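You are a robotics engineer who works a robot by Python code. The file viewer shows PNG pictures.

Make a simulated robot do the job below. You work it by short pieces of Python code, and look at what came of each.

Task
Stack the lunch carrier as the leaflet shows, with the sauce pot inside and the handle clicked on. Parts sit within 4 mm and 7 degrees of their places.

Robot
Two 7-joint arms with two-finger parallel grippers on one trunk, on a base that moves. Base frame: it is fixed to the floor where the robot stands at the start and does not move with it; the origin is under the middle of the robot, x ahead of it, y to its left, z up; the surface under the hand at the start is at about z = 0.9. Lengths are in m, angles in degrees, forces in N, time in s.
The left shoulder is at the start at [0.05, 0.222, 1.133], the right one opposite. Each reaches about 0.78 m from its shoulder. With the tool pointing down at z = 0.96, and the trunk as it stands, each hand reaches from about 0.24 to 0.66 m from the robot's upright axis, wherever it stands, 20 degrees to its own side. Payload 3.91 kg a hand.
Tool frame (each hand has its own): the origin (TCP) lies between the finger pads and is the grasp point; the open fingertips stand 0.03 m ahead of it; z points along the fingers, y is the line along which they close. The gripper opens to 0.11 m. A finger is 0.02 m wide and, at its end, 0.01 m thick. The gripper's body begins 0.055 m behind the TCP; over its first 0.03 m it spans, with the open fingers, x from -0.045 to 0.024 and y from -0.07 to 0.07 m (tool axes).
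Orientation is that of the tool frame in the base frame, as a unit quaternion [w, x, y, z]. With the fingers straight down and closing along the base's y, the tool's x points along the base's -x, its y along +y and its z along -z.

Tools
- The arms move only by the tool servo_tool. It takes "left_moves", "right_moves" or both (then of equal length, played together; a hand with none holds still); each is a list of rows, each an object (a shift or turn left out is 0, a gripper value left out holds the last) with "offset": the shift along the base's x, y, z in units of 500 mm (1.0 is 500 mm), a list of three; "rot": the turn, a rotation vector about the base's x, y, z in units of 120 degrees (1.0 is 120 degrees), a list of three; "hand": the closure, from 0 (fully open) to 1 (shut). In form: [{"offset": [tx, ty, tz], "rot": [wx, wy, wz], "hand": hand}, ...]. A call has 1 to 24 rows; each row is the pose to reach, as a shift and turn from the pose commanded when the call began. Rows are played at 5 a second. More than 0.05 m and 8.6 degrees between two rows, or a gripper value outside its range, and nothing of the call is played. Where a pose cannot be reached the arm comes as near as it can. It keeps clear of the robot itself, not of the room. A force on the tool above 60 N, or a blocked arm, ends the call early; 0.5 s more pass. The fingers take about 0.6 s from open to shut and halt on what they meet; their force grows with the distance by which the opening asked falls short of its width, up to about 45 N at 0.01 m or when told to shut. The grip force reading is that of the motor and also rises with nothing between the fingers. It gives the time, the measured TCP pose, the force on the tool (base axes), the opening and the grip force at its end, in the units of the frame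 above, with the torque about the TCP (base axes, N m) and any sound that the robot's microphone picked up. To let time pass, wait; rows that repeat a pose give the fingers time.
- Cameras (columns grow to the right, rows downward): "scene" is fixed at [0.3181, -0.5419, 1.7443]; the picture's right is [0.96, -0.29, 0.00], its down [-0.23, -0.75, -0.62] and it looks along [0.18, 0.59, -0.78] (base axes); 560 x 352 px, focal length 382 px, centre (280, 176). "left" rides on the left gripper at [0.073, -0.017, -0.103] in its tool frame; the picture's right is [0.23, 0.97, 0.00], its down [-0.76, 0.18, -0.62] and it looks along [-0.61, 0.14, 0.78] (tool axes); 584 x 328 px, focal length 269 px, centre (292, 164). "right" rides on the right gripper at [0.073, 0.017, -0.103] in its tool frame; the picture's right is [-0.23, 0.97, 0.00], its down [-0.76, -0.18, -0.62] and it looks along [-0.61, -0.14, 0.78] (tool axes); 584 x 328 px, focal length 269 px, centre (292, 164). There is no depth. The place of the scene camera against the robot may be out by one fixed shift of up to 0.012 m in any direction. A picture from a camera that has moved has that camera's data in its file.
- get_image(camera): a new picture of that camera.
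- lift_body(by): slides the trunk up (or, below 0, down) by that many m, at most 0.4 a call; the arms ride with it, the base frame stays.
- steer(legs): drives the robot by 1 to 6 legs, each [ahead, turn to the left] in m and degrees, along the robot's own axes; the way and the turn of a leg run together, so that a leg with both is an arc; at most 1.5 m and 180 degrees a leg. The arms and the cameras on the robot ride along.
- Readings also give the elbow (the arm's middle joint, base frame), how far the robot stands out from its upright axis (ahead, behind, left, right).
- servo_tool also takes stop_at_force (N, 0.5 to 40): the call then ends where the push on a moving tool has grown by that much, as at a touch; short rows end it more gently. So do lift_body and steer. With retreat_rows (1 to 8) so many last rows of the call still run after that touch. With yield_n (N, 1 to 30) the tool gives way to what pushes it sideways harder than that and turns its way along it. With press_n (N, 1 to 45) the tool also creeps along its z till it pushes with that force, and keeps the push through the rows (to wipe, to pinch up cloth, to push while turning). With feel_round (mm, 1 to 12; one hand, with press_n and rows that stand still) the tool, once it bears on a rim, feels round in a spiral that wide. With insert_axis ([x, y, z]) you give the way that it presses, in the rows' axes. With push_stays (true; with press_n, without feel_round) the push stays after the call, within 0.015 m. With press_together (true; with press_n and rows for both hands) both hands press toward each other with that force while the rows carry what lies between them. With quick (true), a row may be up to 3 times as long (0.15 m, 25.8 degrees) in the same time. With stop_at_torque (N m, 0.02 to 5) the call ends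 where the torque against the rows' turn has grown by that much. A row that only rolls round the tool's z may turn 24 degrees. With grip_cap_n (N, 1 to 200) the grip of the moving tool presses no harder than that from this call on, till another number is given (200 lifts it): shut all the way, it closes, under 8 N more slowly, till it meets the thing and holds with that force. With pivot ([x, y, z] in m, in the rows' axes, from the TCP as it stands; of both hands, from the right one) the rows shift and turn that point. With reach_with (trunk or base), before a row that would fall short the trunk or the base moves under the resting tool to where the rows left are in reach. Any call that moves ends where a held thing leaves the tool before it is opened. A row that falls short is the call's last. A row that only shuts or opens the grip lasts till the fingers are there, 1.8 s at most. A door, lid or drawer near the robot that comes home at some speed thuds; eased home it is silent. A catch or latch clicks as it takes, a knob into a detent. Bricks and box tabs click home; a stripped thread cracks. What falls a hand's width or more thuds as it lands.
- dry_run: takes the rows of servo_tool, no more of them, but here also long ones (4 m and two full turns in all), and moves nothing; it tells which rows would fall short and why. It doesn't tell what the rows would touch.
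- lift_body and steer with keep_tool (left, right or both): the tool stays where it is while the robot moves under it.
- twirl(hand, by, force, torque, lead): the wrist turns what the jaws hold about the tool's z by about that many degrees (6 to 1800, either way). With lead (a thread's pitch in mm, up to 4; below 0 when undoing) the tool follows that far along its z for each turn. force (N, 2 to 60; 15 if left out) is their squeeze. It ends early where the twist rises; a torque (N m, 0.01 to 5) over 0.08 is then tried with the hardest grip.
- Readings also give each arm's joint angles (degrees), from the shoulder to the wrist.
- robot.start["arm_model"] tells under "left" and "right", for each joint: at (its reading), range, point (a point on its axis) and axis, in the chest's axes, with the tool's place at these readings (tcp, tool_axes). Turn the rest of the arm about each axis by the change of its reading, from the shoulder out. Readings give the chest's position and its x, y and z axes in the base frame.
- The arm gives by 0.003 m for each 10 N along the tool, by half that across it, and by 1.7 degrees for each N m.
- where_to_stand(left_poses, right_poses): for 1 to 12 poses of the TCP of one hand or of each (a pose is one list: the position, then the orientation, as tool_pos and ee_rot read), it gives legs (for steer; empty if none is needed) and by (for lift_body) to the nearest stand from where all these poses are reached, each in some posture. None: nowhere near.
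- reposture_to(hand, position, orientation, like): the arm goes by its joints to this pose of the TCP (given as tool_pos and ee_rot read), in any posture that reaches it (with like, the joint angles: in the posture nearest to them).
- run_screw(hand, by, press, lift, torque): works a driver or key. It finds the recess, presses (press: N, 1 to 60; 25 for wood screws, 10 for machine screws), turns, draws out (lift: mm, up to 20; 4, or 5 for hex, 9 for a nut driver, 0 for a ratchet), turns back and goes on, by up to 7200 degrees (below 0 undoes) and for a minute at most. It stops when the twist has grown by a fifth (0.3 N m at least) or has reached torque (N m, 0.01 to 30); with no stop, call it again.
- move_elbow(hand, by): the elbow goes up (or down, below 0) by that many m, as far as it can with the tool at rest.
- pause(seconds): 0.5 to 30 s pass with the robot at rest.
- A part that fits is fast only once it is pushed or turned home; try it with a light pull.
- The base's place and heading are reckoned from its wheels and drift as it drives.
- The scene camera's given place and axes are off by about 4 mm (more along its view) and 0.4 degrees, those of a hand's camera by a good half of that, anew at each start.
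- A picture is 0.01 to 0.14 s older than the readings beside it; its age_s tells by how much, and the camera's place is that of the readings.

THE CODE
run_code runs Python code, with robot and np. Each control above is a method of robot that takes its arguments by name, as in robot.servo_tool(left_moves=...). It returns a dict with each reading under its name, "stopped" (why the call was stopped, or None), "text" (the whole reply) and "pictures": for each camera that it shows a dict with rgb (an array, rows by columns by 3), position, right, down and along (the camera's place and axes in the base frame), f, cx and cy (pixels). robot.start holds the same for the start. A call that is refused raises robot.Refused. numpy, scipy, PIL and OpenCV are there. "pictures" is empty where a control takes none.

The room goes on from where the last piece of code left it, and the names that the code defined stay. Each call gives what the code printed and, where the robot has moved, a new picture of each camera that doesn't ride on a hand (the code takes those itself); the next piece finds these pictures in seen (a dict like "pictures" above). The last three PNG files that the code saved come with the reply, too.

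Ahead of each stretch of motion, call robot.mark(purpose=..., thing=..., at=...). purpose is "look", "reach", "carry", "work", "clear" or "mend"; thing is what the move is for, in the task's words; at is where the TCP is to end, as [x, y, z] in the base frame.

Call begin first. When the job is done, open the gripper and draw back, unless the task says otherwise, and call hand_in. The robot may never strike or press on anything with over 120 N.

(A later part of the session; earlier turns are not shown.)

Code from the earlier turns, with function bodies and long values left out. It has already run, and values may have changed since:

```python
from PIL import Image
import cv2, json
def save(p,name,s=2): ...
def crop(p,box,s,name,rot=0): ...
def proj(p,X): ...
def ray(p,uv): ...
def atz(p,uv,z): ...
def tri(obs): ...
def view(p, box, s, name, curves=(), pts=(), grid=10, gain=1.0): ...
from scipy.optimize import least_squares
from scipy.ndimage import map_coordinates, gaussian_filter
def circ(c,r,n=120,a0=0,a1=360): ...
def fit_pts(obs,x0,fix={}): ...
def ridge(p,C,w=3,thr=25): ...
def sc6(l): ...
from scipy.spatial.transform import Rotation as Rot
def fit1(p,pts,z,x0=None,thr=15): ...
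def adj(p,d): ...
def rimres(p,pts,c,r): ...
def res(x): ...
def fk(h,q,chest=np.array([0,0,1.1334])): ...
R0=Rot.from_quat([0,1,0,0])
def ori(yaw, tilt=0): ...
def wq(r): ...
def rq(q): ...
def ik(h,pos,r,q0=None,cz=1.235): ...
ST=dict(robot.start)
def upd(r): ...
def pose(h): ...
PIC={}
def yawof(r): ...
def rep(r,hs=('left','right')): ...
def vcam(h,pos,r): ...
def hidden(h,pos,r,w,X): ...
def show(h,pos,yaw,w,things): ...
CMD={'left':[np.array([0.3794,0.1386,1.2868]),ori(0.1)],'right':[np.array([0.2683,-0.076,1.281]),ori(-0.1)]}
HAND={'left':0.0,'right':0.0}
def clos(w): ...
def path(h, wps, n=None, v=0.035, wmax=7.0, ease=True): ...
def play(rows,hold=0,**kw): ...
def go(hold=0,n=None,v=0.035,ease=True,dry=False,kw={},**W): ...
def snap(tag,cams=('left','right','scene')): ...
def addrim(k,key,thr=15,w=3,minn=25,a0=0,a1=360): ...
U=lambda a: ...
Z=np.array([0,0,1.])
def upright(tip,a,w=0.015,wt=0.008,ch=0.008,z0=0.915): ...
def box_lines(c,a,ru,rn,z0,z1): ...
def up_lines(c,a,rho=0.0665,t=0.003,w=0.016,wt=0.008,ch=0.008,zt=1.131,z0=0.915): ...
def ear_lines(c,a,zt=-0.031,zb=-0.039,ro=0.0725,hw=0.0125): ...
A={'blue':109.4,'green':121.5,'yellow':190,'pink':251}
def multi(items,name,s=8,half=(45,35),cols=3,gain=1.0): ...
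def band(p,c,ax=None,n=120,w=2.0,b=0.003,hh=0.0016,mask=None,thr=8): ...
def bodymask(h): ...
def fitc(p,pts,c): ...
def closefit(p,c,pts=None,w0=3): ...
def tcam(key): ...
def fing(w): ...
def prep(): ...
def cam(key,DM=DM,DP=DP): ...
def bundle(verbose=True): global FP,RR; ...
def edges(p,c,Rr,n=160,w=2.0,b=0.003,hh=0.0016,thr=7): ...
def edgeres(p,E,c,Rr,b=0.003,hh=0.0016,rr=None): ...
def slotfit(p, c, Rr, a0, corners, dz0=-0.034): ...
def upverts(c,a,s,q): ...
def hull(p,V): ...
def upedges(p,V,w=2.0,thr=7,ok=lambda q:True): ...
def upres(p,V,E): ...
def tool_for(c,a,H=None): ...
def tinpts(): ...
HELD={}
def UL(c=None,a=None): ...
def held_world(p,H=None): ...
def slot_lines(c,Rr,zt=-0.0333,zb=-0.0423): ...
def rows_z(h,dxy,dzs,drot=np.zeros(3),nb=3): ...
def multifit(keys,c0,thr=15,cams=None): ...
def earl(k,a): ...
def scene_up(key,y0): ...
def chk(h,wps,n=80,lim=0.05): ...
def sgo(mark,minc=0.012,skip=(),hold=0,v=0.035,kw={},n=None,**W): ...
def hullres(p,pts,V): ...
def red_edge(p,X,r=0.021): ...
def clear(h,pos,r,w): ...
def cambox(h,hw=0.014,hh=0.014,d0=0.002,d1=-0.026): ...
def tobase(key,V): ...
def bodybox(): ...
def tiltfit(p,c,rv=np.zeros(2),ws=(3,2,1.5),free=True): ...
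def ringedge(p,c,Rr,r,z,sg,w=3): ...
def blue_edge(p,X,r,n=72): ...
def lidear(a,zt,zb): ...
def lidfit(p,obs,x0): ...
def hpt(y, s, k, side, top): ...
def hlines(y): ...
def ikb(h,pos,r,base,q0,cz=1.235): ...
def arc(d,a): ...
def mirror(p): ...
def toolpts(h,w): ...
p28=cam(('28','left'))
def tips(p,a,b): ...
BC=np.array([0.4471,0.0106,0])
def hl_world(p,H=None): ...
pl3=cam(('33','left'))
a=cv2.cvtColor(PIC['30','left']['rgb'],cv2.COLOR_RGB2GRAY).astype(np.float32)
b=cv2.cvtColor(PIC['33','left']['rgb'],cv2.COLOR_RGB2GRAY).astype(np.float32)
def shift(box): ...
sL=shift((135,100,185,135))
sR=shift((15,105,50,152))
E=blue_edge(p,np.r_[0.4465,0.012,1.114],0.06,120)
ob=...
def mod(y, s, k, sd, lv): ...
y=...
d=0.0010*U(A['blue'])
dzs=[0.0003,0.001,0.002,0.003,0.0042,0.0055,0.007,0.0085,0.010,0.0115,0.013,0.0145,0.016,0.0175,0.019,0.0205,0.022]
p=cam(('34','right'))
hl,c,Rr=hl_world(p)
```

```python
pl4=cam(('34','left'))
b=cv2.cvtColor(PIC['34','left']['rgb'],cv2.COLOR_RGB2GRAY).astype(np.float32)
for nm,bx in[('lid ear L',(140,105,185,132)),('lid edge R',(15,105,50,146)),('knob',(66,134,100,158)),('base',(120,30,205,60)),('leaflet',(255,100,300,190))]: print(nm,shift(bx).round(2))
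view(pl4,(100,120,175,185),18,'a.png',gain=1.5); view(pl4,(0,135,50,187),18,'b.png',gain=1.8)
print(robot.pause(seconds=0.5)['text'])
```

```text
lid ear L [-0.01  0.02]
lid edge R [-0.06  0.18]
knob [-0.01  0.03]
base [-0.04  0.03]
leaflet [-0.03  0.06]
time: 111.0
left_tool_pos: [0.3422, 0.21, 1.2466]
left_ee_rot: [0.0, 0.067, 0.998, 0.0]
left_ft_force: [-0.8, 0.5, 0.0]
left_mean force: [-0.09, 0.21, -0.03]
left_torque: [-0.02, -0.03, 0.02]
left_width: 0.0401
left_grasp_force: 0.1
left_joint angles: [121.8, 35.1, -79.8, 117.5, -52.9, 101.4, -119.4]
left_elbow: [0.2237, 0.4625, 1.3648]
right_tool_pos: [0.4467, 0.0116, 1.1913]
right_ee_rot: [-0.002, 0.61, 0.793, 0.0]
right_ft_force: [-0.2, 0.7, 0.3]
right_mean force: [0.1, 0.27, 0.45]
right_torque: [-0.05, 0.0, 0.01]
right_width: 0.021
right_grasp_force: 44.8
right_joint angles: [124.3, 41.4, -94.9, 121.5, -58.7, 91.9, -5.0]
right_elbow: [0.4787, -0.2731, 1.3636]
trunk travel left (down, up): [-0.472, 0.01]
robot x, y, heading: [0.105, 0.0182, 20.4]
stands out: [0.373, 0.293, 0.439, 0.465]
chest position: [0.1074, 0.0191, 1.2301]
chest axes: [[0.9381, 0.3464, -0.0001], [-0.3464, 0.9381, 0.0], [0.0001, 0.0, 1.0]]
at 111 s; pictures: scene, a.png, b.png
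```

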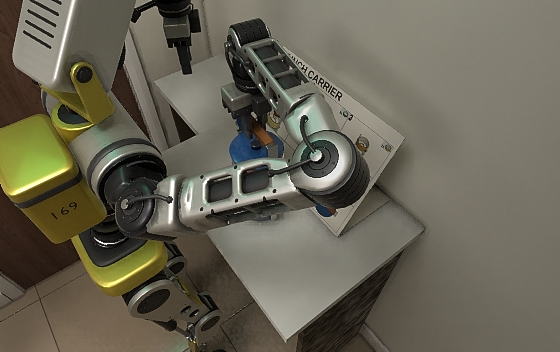

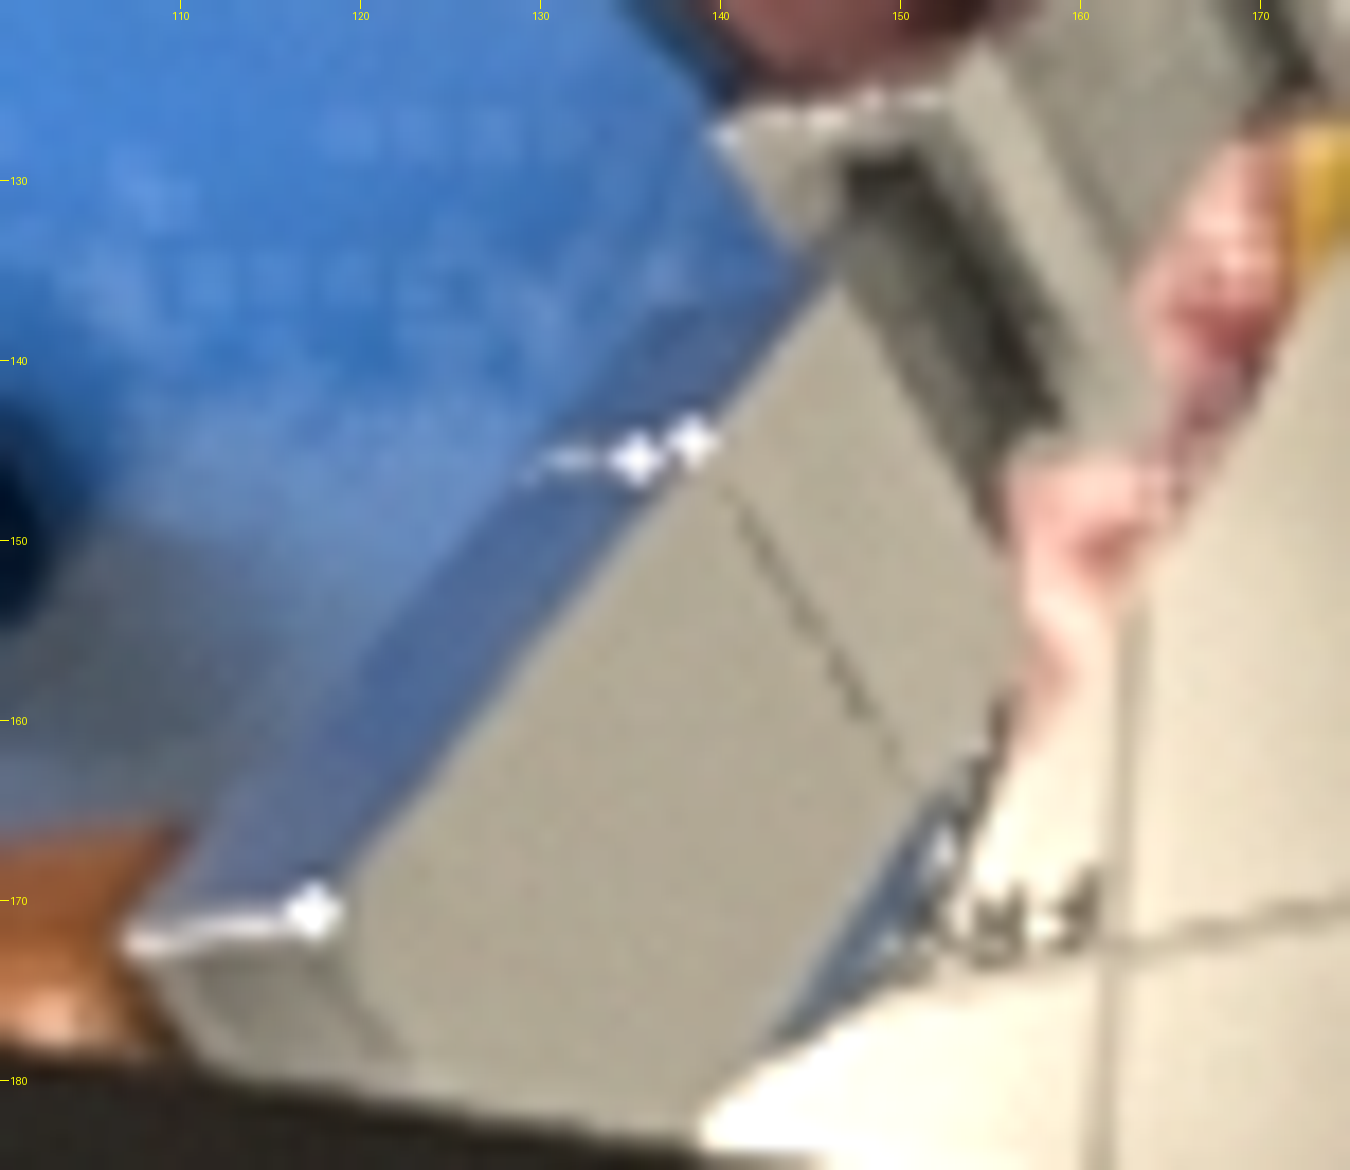

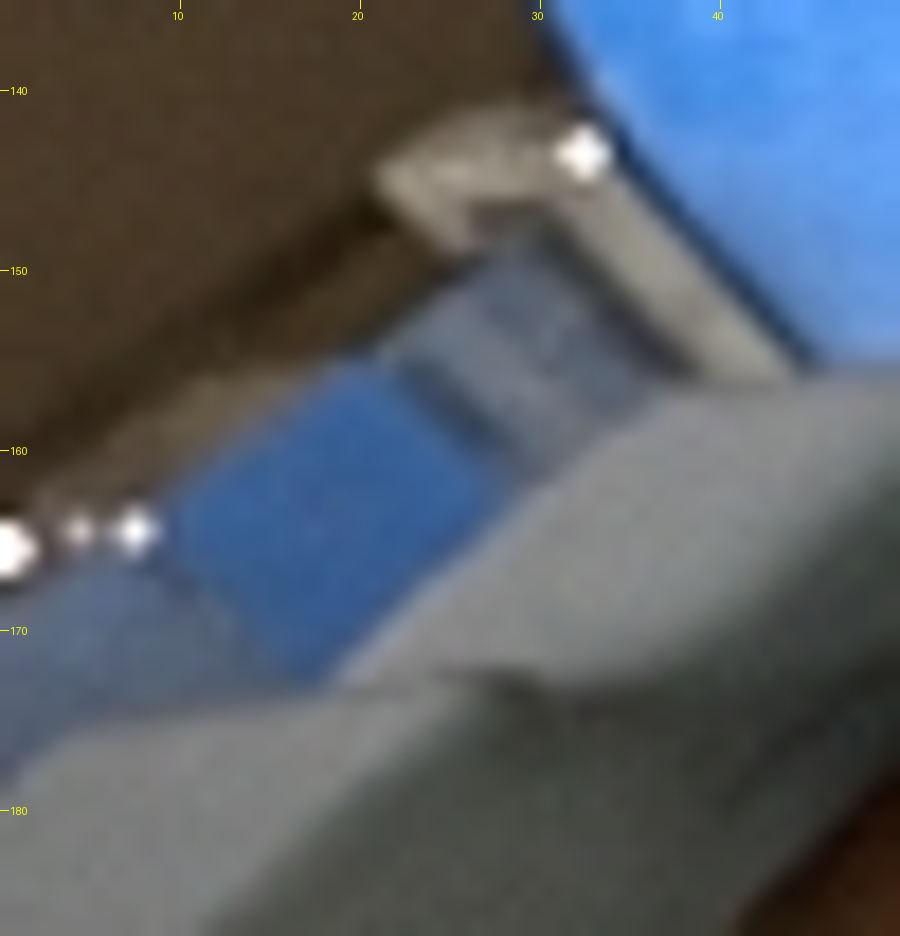

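```python
ob=[(1,'o',-1,'b',(146.2,135.5)),(1,'i',-1,'b',(136.8,136.7)),(1,'o',-1,'t',(117.3,170.8)),(1,'i',-1,'t',(106.7,172.1)),(1,'o',-1,'m',(138.7,144.7)),(1,'i',-1,'m',(129.3,145.7)),
(-1,'i',-1,'b',(20,154.6)),(-1,'i',-1,'m',(7.6,164.4)),(-1,'o',-1,'b',(11.8,155.7))]
yg=y.copy()
s=least_squares(lambda q:np.r_[np.concatenate([proj(pl3,mod(np.r_[q,yg[4:]],*o))-uv for *o,uv in ob])/0.4,(q[2]-1.183)/0.001,(q[3]-104.9)/0.5],yg[:4],x_scale=[.001]*3+[1]); q=s.x
d=q[:3]-np.array([0.4469,0.0109,0]); print(q,(s.fun*0.4).round(1),'du,dn',d@U(104.75),d@U(14.75),'bottom',q[2]-yg[4])
```

```text
[  0.4483   0.0125   1.1836 105.1222] [-0.4 -0.4 -0.2 -0.1  0.3  0.5 -0.   0.8  0.1 -0.5 -0.2 -0.1  0.2 -0.1  0.2 -0.5  0.1  0.1  0.2  0.2] du,dn 0.00118146359483246 0.0017538110347837476 bottom 1.1308653734526746
at 111 s; pictures: none, as the robot has not moved
```

```python
d=-0.0009*U(A['blue'])-0.0012*U(A['blue']-90)
robot.mark(purpose='work',thing='handle',at=[0.446,0.0105,1.177])
dzs=[0,0.0005,0.0015,0.003,0.0045,0.006,0.0075,0.009,0.0105,0.012,0.0135,0.015,0.0165,0.018,0.0195]
r=play({'right':rows_z('right',d[:2],dzs,nb=2)},stop_at_force=14)
snap('35'); p=cam(('35','right')); hl,c,Rr=hl_world(p); print(c,Rr.as_euler('zyx',degrees=True))
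view(cam(('35','left')),(0,100,200,200),8,'b.png',gain=1.3)
```

```text
t 114.2 stopped: None
right [0.4441 0.0112 1.1769] [-75.05   0.14  -0.18] F [3.4, -1.2, 10.1] T [-0.21, 0.08, 0.04] w 0.021 g 45.0 q [122.6, 41.7, -95.8, 123.3, -60.9, 90.4, -4.2] el [0.4795, -0.2745, 1.3549]
  | right joints allow a turn about the tool's z of: [210.0, -180.0]
  | chest position: [0.1073, 0.019, 1.2303]
  | heard: snap
  cmd-meas right [ 1.2  0.  -5.2] [ 0.25 -0.05 -0.09]
[0.4447 0.0103 1.1687] [-75.1121   0.1077  -0.1683]
at 114 s; pictures: scene, b.png
```

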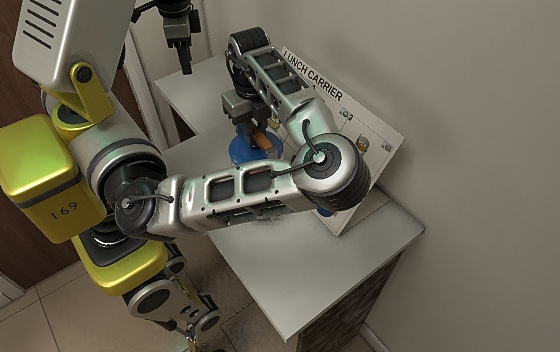

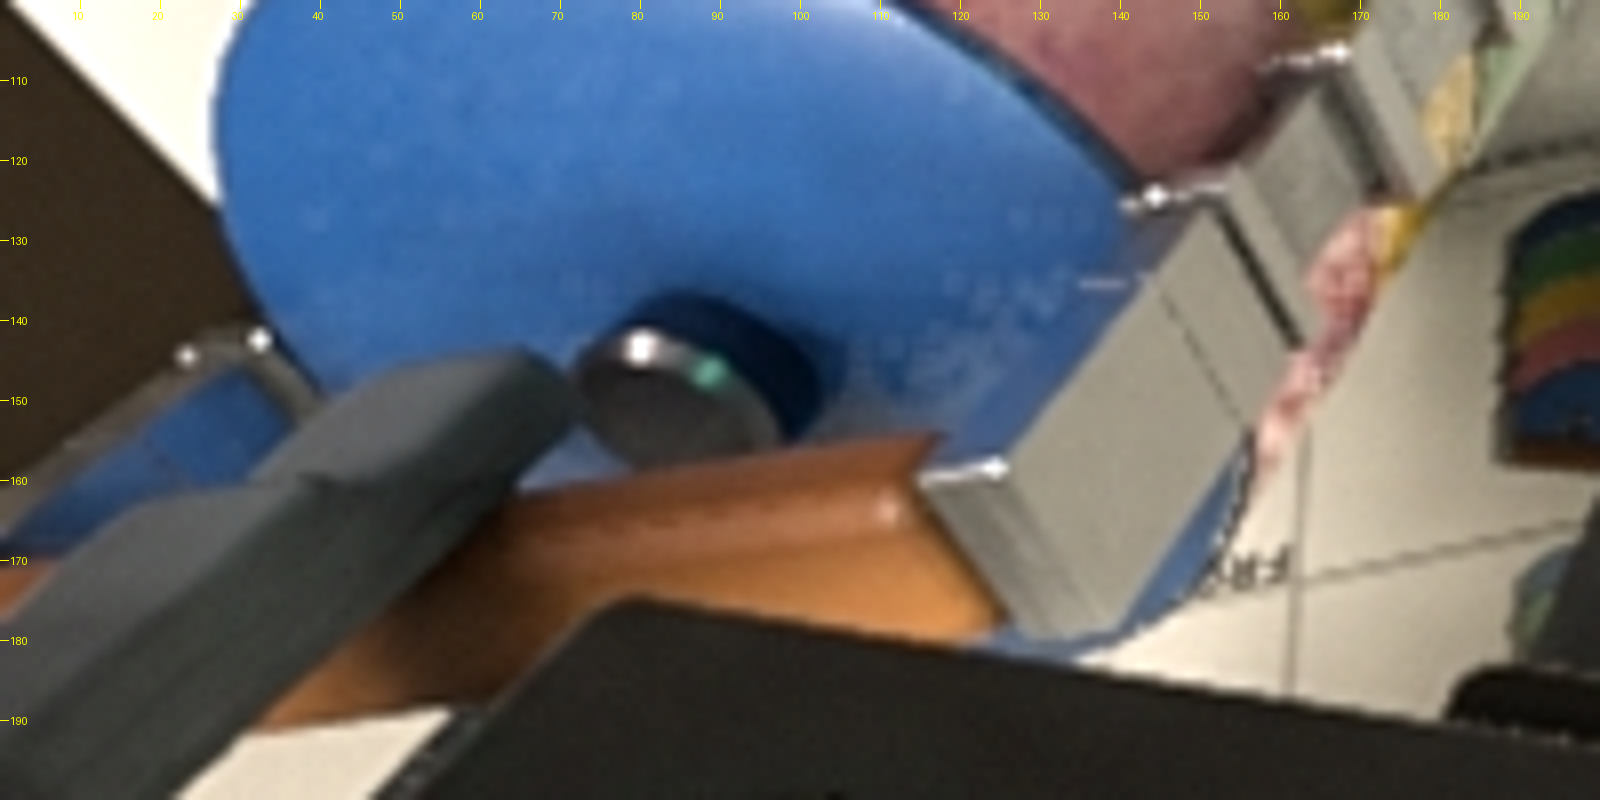

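```python
snap('36')
for c in ('left','right','scene'):
    p=PIC['36',c]
    im=Image.fromarray(p['rgb']); im=im.resize((im.width*2,im.height*2),Image.BICUBIC); im.save(f'p36_{c}.png')
```

```text
at 114 s; pictures: p36_left.png, p36_right.png, p36_scene.png
```

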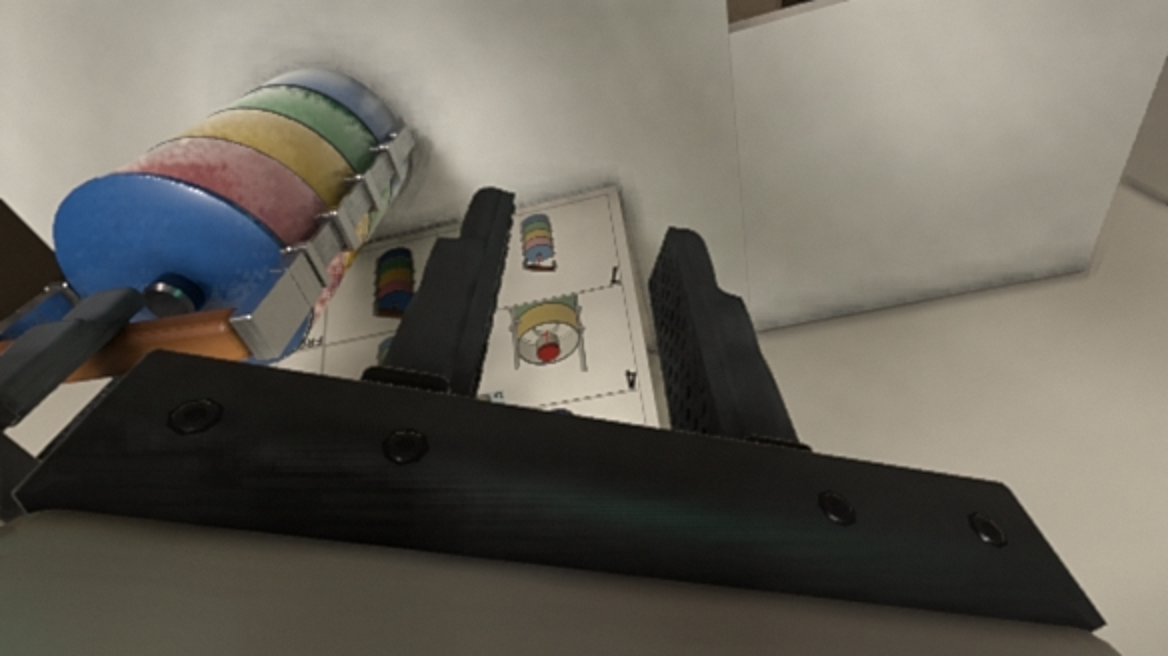

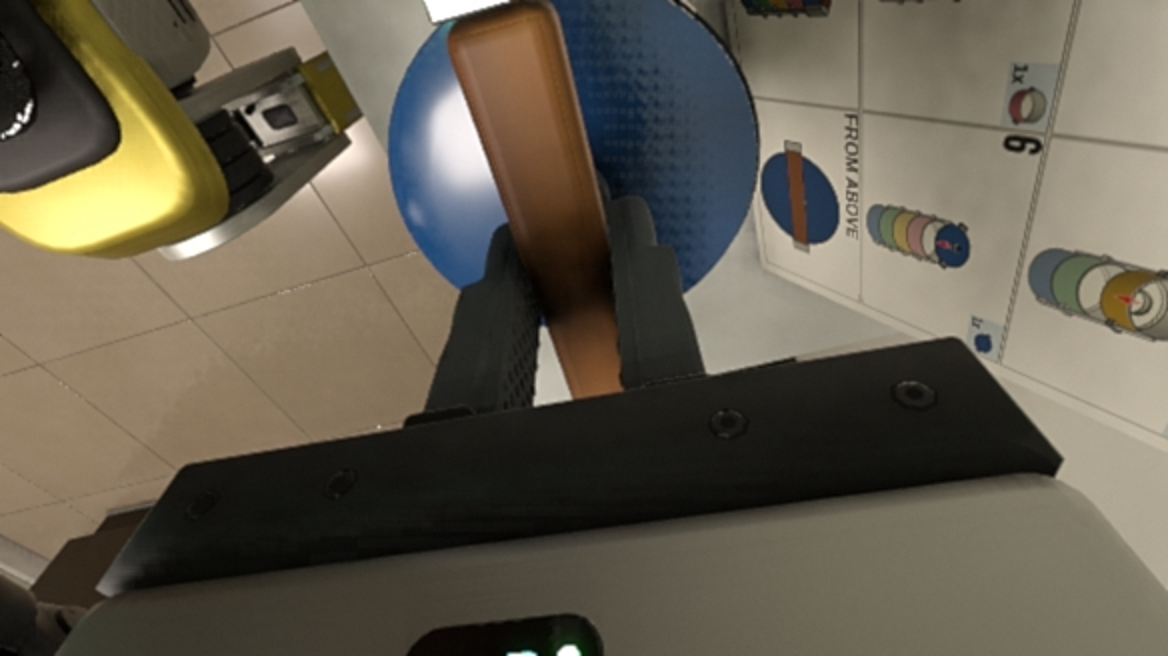

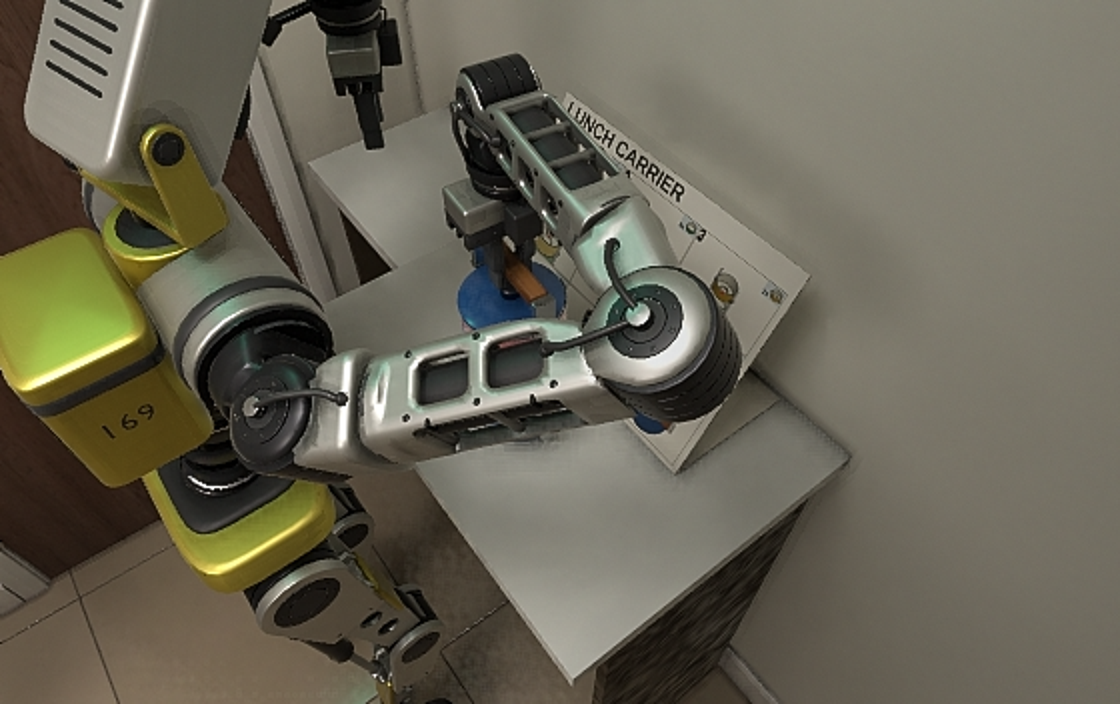

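```python
robot.mark(purpose='work',thing='handle (light pull to check the click)',at=[0.446,0.0112,1.179])
r=play({'right':rows_z('right',(0.0007,0.0),[-0.002,-0.0045,-0.0065,-0.0075,-0.0075,-0.0075])})
print(r['text'])
snap('37',('left','scene'))
a=PIC['36','left']; b=PIC['37','left']
view(a,(0,20,230,200),4,'a.png',gain=1.3); view(b,(0,20,230,200),4,'b.png',gain=1.3)
```

```text
t 115.5 stopped: None
right [0.4459 0.0111 1.1769] [-75.14   0.25   0.05] F [0.6, 0.7, -9.0] T [0.01, 0.04, 0.01] w 0.021 g 44.7 q [122.5, 41.9, -95.7, 123.2, -60.8, 90.5, -4.4] el [0.4841, -0.2767, 1.3564]
  | right joints allow a turn about the tool's z of: [210.0, -170.0]
  | chest position: [0.1078, 0.0191, 1.23]
  cmd-meas right [0.1 0.1 2.3] [ 0.02 -0.16 -0.  ]
time: 115.5
left_tool_pos: [0.343, 0.2094, 1.2463]
left_ee_rot: [0.0, 0.067, 0.998, 0.0]
left_ft_force: [-0.3, 0.1, -0.2]
left_mean force: [0.12, -0.05, 0.44]
left_torque: [0.01, 0.03, 0.04]
left_width: 0.0401
left_grasp_force: 0.1
left_joint angles: [121.9, 35.1, -79.8, 117.5, -52.9, 101.4, -119.4]
left_elbow: [0.2268, 0.4675, 1.3672]
right_tool_pos: [0.4459, 0.0111, 1.1769]
right_ee_rot: [-0.002, 0.61, 0.793, -0.001]
right_ft_force: [0.6, 0.7, -9.0]
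right_mean force: [0.48, 0.47, -8.63]
right_torque: [0.01, 0.04, 0.01]
right_width: 0.021
right_grasp_force: 44.7
right_joint angles: [122.5, 41.9, -95.7, 123.2, -60.8, 90.5, -4.4]
right_elbow: [0.4841, -0.2767, 1.3564]
right joints allow a turn about the tool's z of: [210.0, -170.0]
trunk travel left (down, up): [-0.472, 0.01]
robot x, y, heading: [0.105, 0.0182, 20.4]
stands out: [0.373, 0.293, 0.439, 0.467]
chest position: [0.1078, 0.0191, 1.23]
chest axes: [[0.9381, 0.3464, -0.0005], [-0.3464, 0.9381, 0.0002], [0.0006, 0.0, 1.0]]
at 116 s; pictures: scene, a.png, b.png
```

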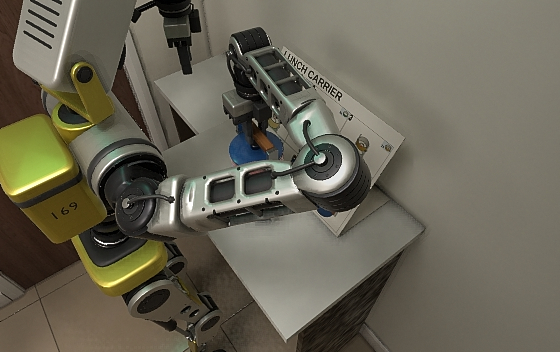

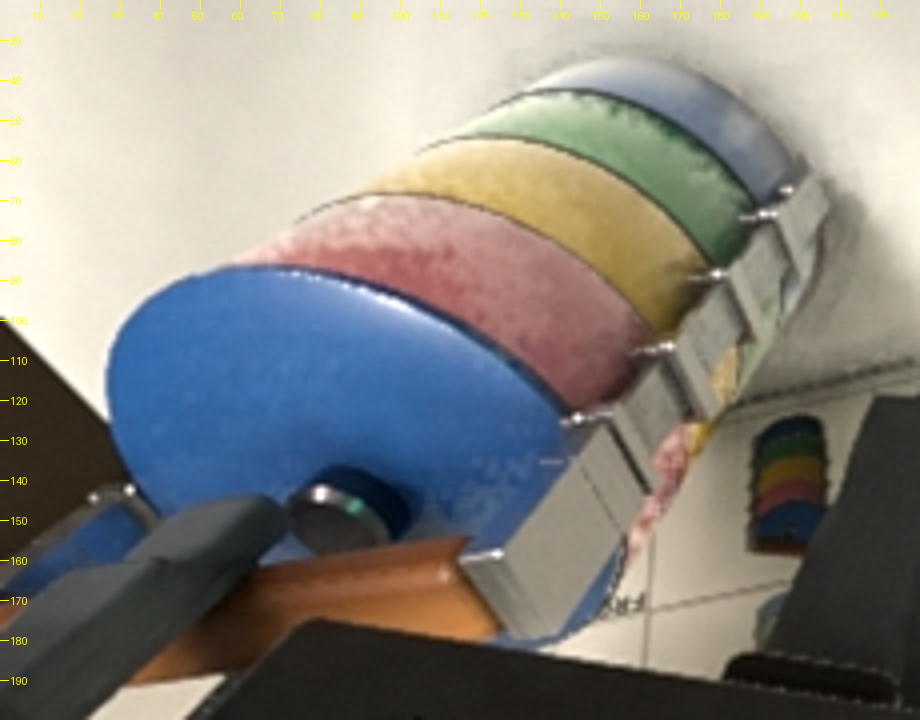

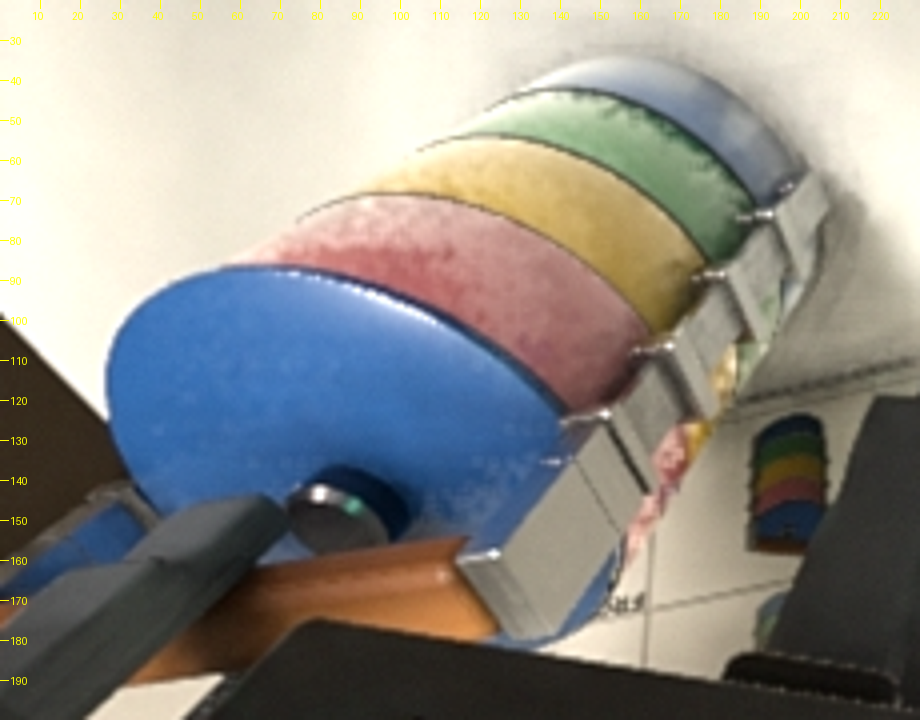

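```python
p0,R0=CMD['right']
end=np.array([0.45,-0.19,1.255])
Rend=ori(-45)
W=[(np.array([p0[0],p0[1],1.235]),R0,clos(0.05)),(np.array([0.447,-0.03,1.255]),R0,None),(end,Rend,None)]
go(dry=True,right=W)
for row in path('right',W): print(np.round(p0+np.array(row['offset'])*0.5,3),np.round(np.array(row['rot'])*120,1),round(row['hand'],2))
```

```text
12 every row is in reach
[0.446 0.011 1.201] [0. 0. 0.] 0.79
[0.446 0.011 1.224] [0. 0. 0.] 0.59
[0.446 0.006 1.242] [0. 0. 0.] 0.55
[ 0.447 -0.027  1.255] [0. 0. 0.] 0.55
[ 0.448 -0.053  1.255] [ 0.  -0.  -0.8] 0.55
[ 0.448 -0.079  1.255] [ 0.  -0.  -3.8] 0.55
[ 0.449 -0.104  1.255] [ 0.  -0.  -8.8] 0.55
[ 0.449 -0.128  1.255] [  0.   -0.  -15.4] 0.55
[ 0.449 -0.148  1.255] [  0.   -0.  -23.1] 0.55
[ 0.45  -0.166  1.255] [  0.   -0.  -31.1] 0.55
[ 0.45  -0.18   1.255] [  0.   -0.  -38.7] 0.55
[ 0.45  -0.19   1.255] [  0.  -0. -45.] 0.55
at 116 s; pictures: scene
```

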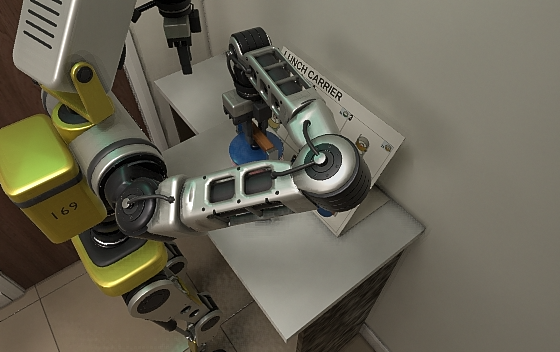

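```python
R0=Rot.from_matrix(np.diag([-1.,1.,-1.]))
pr,Rr=CMD['right']
print(np.degrees((ori(-75.14)*Rr.inv()).as_rotvec()))
HELD_save=dict(HELD) if isinstance(HELD,dict) else list(HELD)
HELD.clear()
for end in ([0.47,-0.17,1.25],[0.50,-0.24,1.25],[0.48,-0.26,1.25]):
    W=[(np.array([pr[0],pr[1],1.235]),Rr,clos(0.05)),(np.array([0.452,-0.03,1.253]),Rr,None),(np.array(end),Rr,None)]
    print(end); m=chk('right',W); print(m)
    go(dry=True,right=W)
```

```text
[-0.0698 -0.0908 -0.0028]
[0.47, -0.17, 1.25]
right {}
{'body-up': (0.106, 0), 'body-leaf': (0.199, 0), 'body-wall': (0.228, 21), 'fing-up': (0.057, 0), 'fing-leaf': (0.194, 0), 'fing-wall': (0.24, 21), 'cam-up': (0.143, 0), 'cam-leaf': (0.233, 0), 'cam-wall': (0.24, 21), 'body-tin': (0.12, 0), 'fing-tin': (0.053, 0), 'cam-tin': (0.16, 0)}
8 every row is in reach
[0.5, -0.24, 1.25]
right {}
{'body-up': (0.107, 0), 'body-leaf': (0.2, 0), 'body-wall': (0.228, 16), 'fing-up': (0.057, 0), 'fing-leaf': (0.194, 0), 'fing-wall': (0.24, 17), 'cam-up': (0.143, 0), 'cam-leaf': (0.234, 0), 'cam-wall': (0.24, 17), 'body-tin': (0.121, 0), 'fing-tin': (0.054, 0), 'cam-tin': (0.16, 0)}
11 right hand would fall short: row 10, 11 (row 10: joint 1, 6 at its end (1 is at the shoulder); short by 0.007 m and 0.0 degrees; another posture of the arm reaches the last pose; with reach_with the robot looks for a place from which the rows are in reach)
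[0.48, -0.26, 1.25]
right {}
{'body-up': (0.107, 0), 'body-leaf': (0.2, 0), 'body-wall': (0.228, 16), 'fing-up': (0.057, 0), 'fing-leaf': (0.195, 2), 'fing-wall': (0.24, 16), 'cam-up': (0.143, 0), 'cam-leaf': (0.234, 0), 'cam-wall': (0.24, 16), 'body-tin': (0.121, 0), 'fing-tin': (0.054, 0), 'cam-tin': (0.161, 0)}
11 right hand would fall short: row 9, 10, 11 (row 9: joint 1, 6 at its end (1 is at the shoulder); short by 0.007 m and 0.0 degrees; another posture of the arm reaches the last pose; with reach_with the robot looks for a place from which the rows are in reach)
at 116 s; pictures: scene
```

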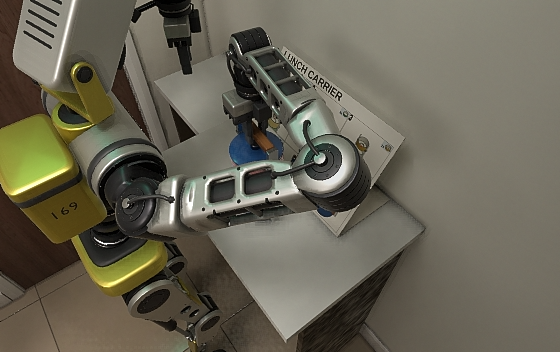

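```python
end=np.array([0.48,-0.19,1.238])
robot.mark(purpose='clear',thing='handle',at=end.tolist())
r=play({'right':[{'offset':[0,0,-0.0015/0.5],'hand':1.0},{'offset':[0,0,-0.0015/0.5],'hand':clos(0.05)}]})
if ST['right_width']>0.04:
    pr,Rr=CMD['right']
    W=[(np.array([pr[0],pr[1],1.222]),Rr,None),(np.array([0.452,-0.03,1.238]),Rr,None),(end,Rr,None)]
    sgo(('clear','handle'),right=W)
snap('38')
for c in ('left','scene'):
    p=PIC['38',c]
    im=Image.fromarray(p['rgb']); im=im.resize((im.width*2,im.height*2),Image.BICUBIC); im.save(f'p38_{c}.png')
```

```text
Traceback (most recent call last):
  File "code87", line 3, in <module>
    r=play({'right':[{'offset':[0,0,-0.0015/0.5],'hand':1.0},{'offset':[0,0,-0.0015/0.5],'hand':clos(0.05)}]})
  File "code12", line 29, in play
    CMD[h]=[CMD[h][0]+np.array(m[-1]['offset'])*0.5,Rot.from_rotvec(np.radians(np.array(m[-1]['rot'])*120))*CMD[h][1]]
                                                                                        ~~~~~^^^^^^^
KeyError: 'rot'
at 116 s; pictures: scene
```

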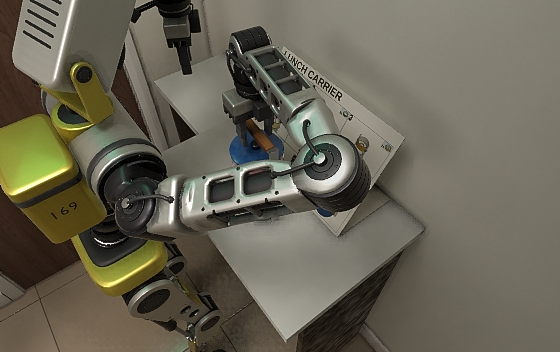

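```python
CMD['right'][0]=CMD['right'][0]+np.array([0,0,-0.0015]); HAND['right']=clos(0.05)
print(ST['right_width'],ST['right_tool_pos'],ST['right_ft_force'],CMD['right'][0],ST['time'])
if ST['right_width']>0.04:
    pr,Rr=CMD['right']
    W=[(np.array([pr[0],pr[1],1.222]),Rr,None),(np.array([0.452,-0.03,1.238]),Rr,None),(end,Rr,None)]
    sgo(('clear','handle'),right=W)
snap('38')
for c in ('left','scene'):
    p=PIC['38',c]
    im=Image.fromarray(p['rgb']); im=im.resize((im.width*2,im.height*2),Image.BICUBIC); im.save(f'p38_{c}.png')
```

```text
0.0503 [0.447, 0.0104, 1.1785] [-0.6, 0.4, -0.4] [0.446  0.0112 1.1777] 116.2
right {'fing-tin': (0.039, 0)}
9 every row is in reach
t 118.5 stopped: None
right [ 0.4813 -0.1912  1.2391] [-75.05   0.5    0.1 ] F [0.1, -0.2, -0.1] T [-0.01, 0.0, 0.0] w 0.0503 g 0.1 q [146.7, 77.8, -107.3, 121.7, -57.9, 115.6, -35.1] el [0.3752, -0.4243, 1.2944]
  | right joints allow a turn about the tool's z of: [210.0, -130.0]
  | chest position: [0.1074, 0.0191, 1.2306]
  cmd-meas right [-1.3  1.2 -1.1] [-0.03 -0.41 -0.09]
at 118 s; pictures: scene, p38_left.png, p38_scene.png
```

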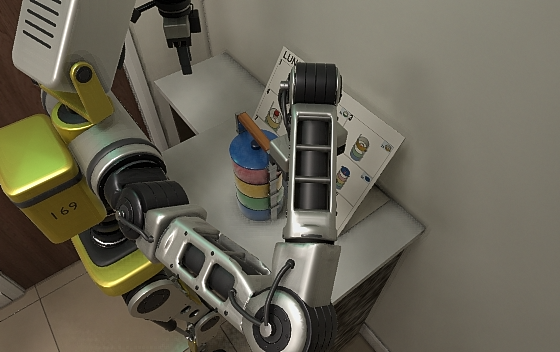

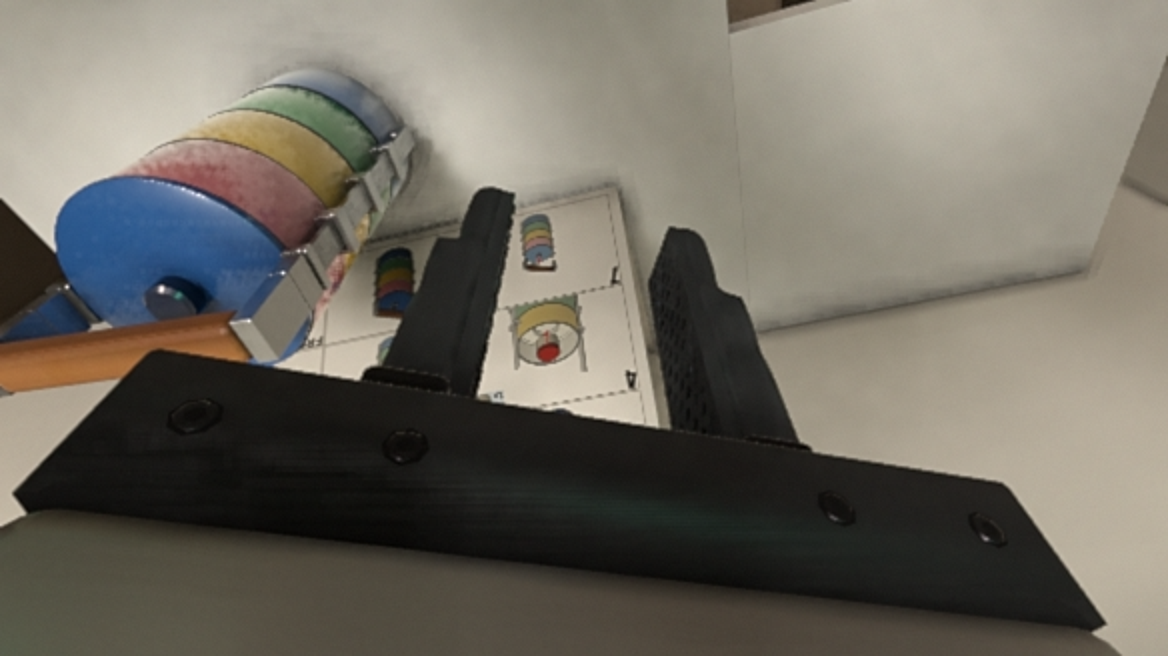

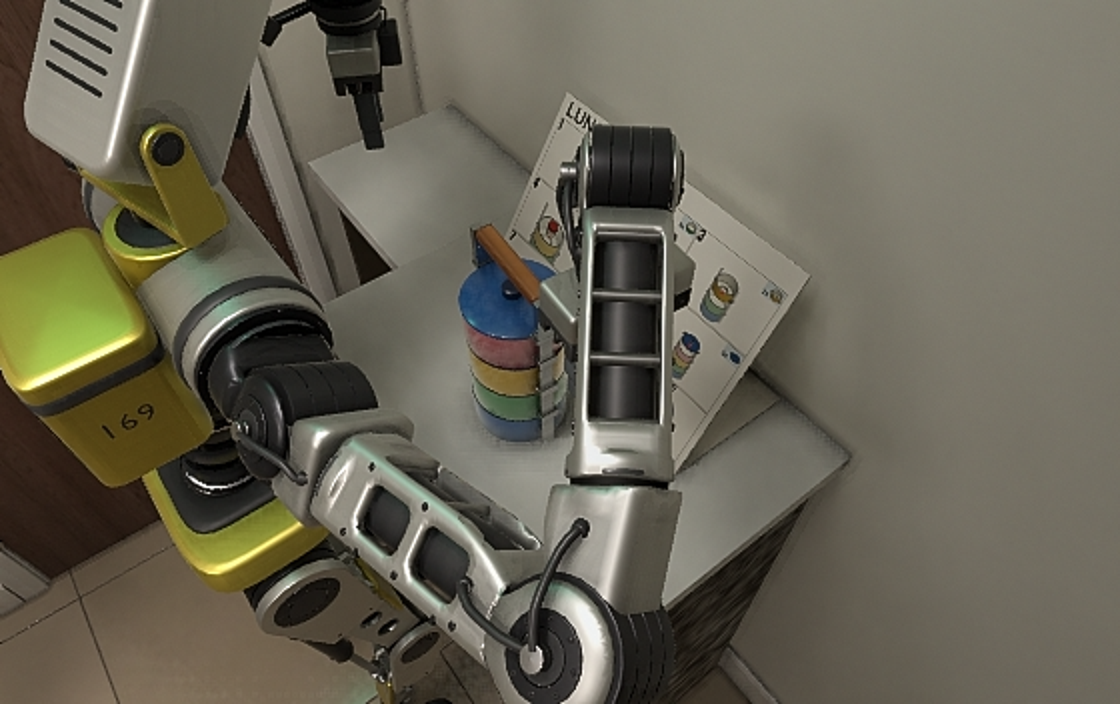

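```python
view(PIC['38','left'],(0,20,230,210),5,'a.png',gain=1.2)
view(PIC['38','scene'],(215,100,305,230),8,'b.png',gain=1.6)
print(PIC['38','right']['rgb'].shape)
im=Image.fromarray(PIC['38','right']['rgb']); im.resize((im.width*2,im.height*2),Image.BICUBIC).save('c.png')
```

```text
(328, 584, 3)
at 118 s; pictures: a.png, b.png, c.png
```

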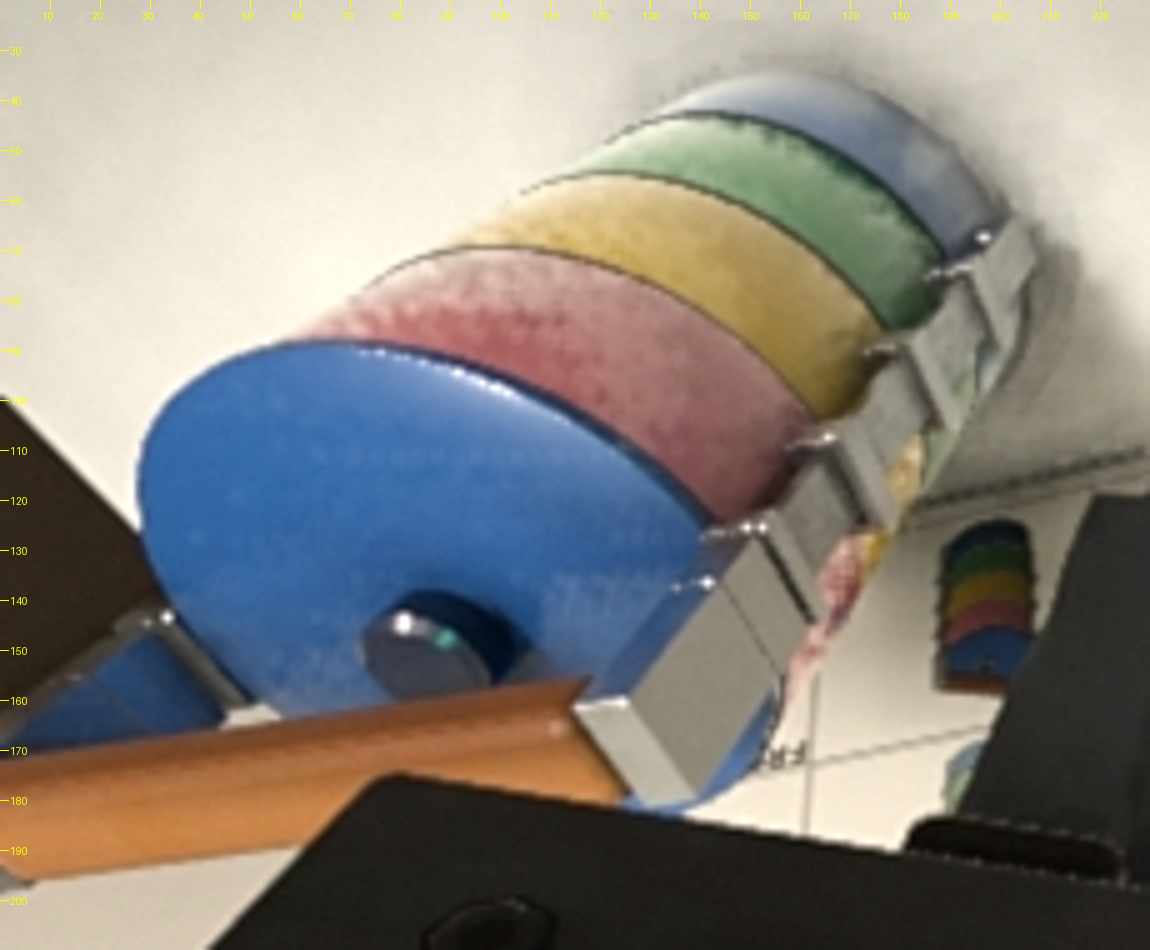

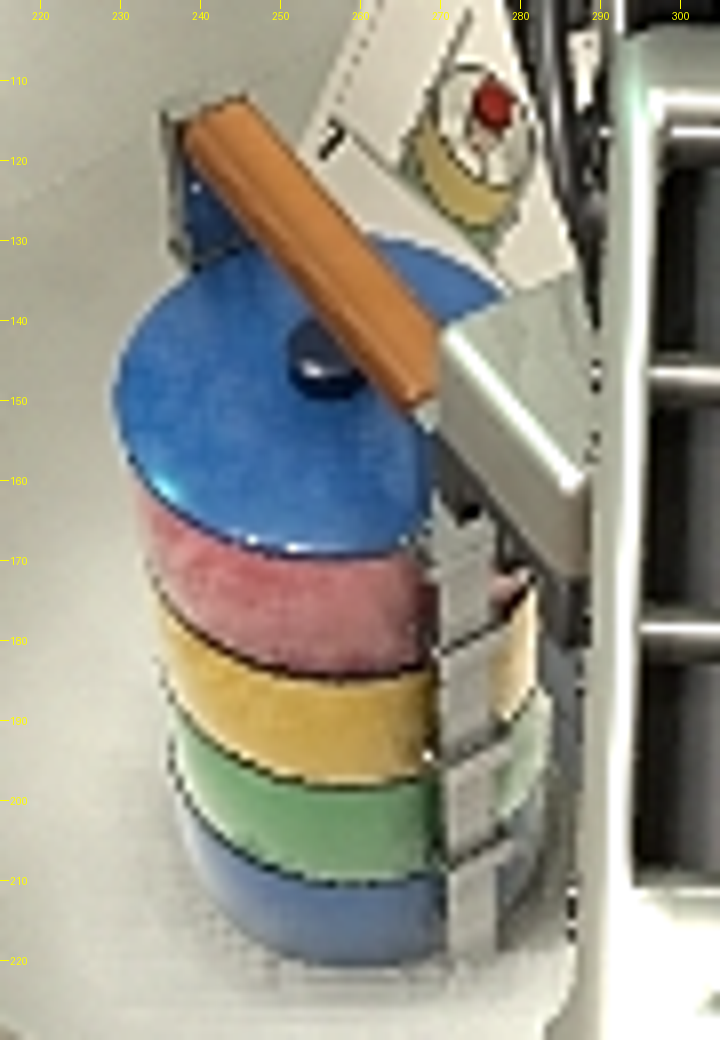

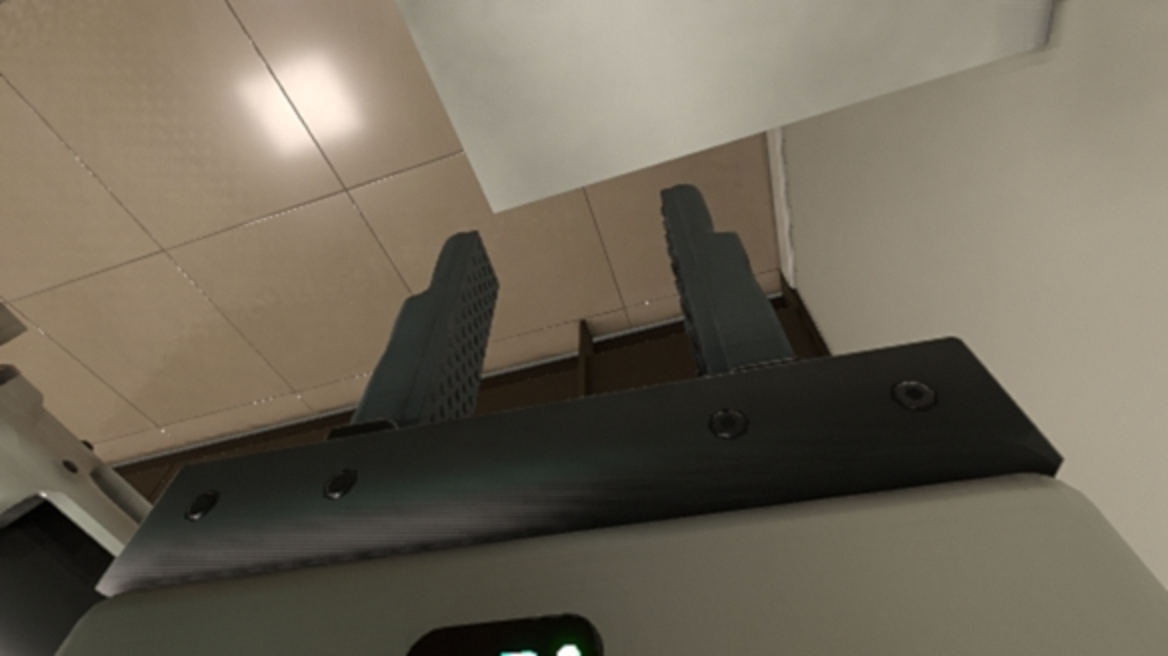

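Request:
hand_in()

```text
Handed in.
```

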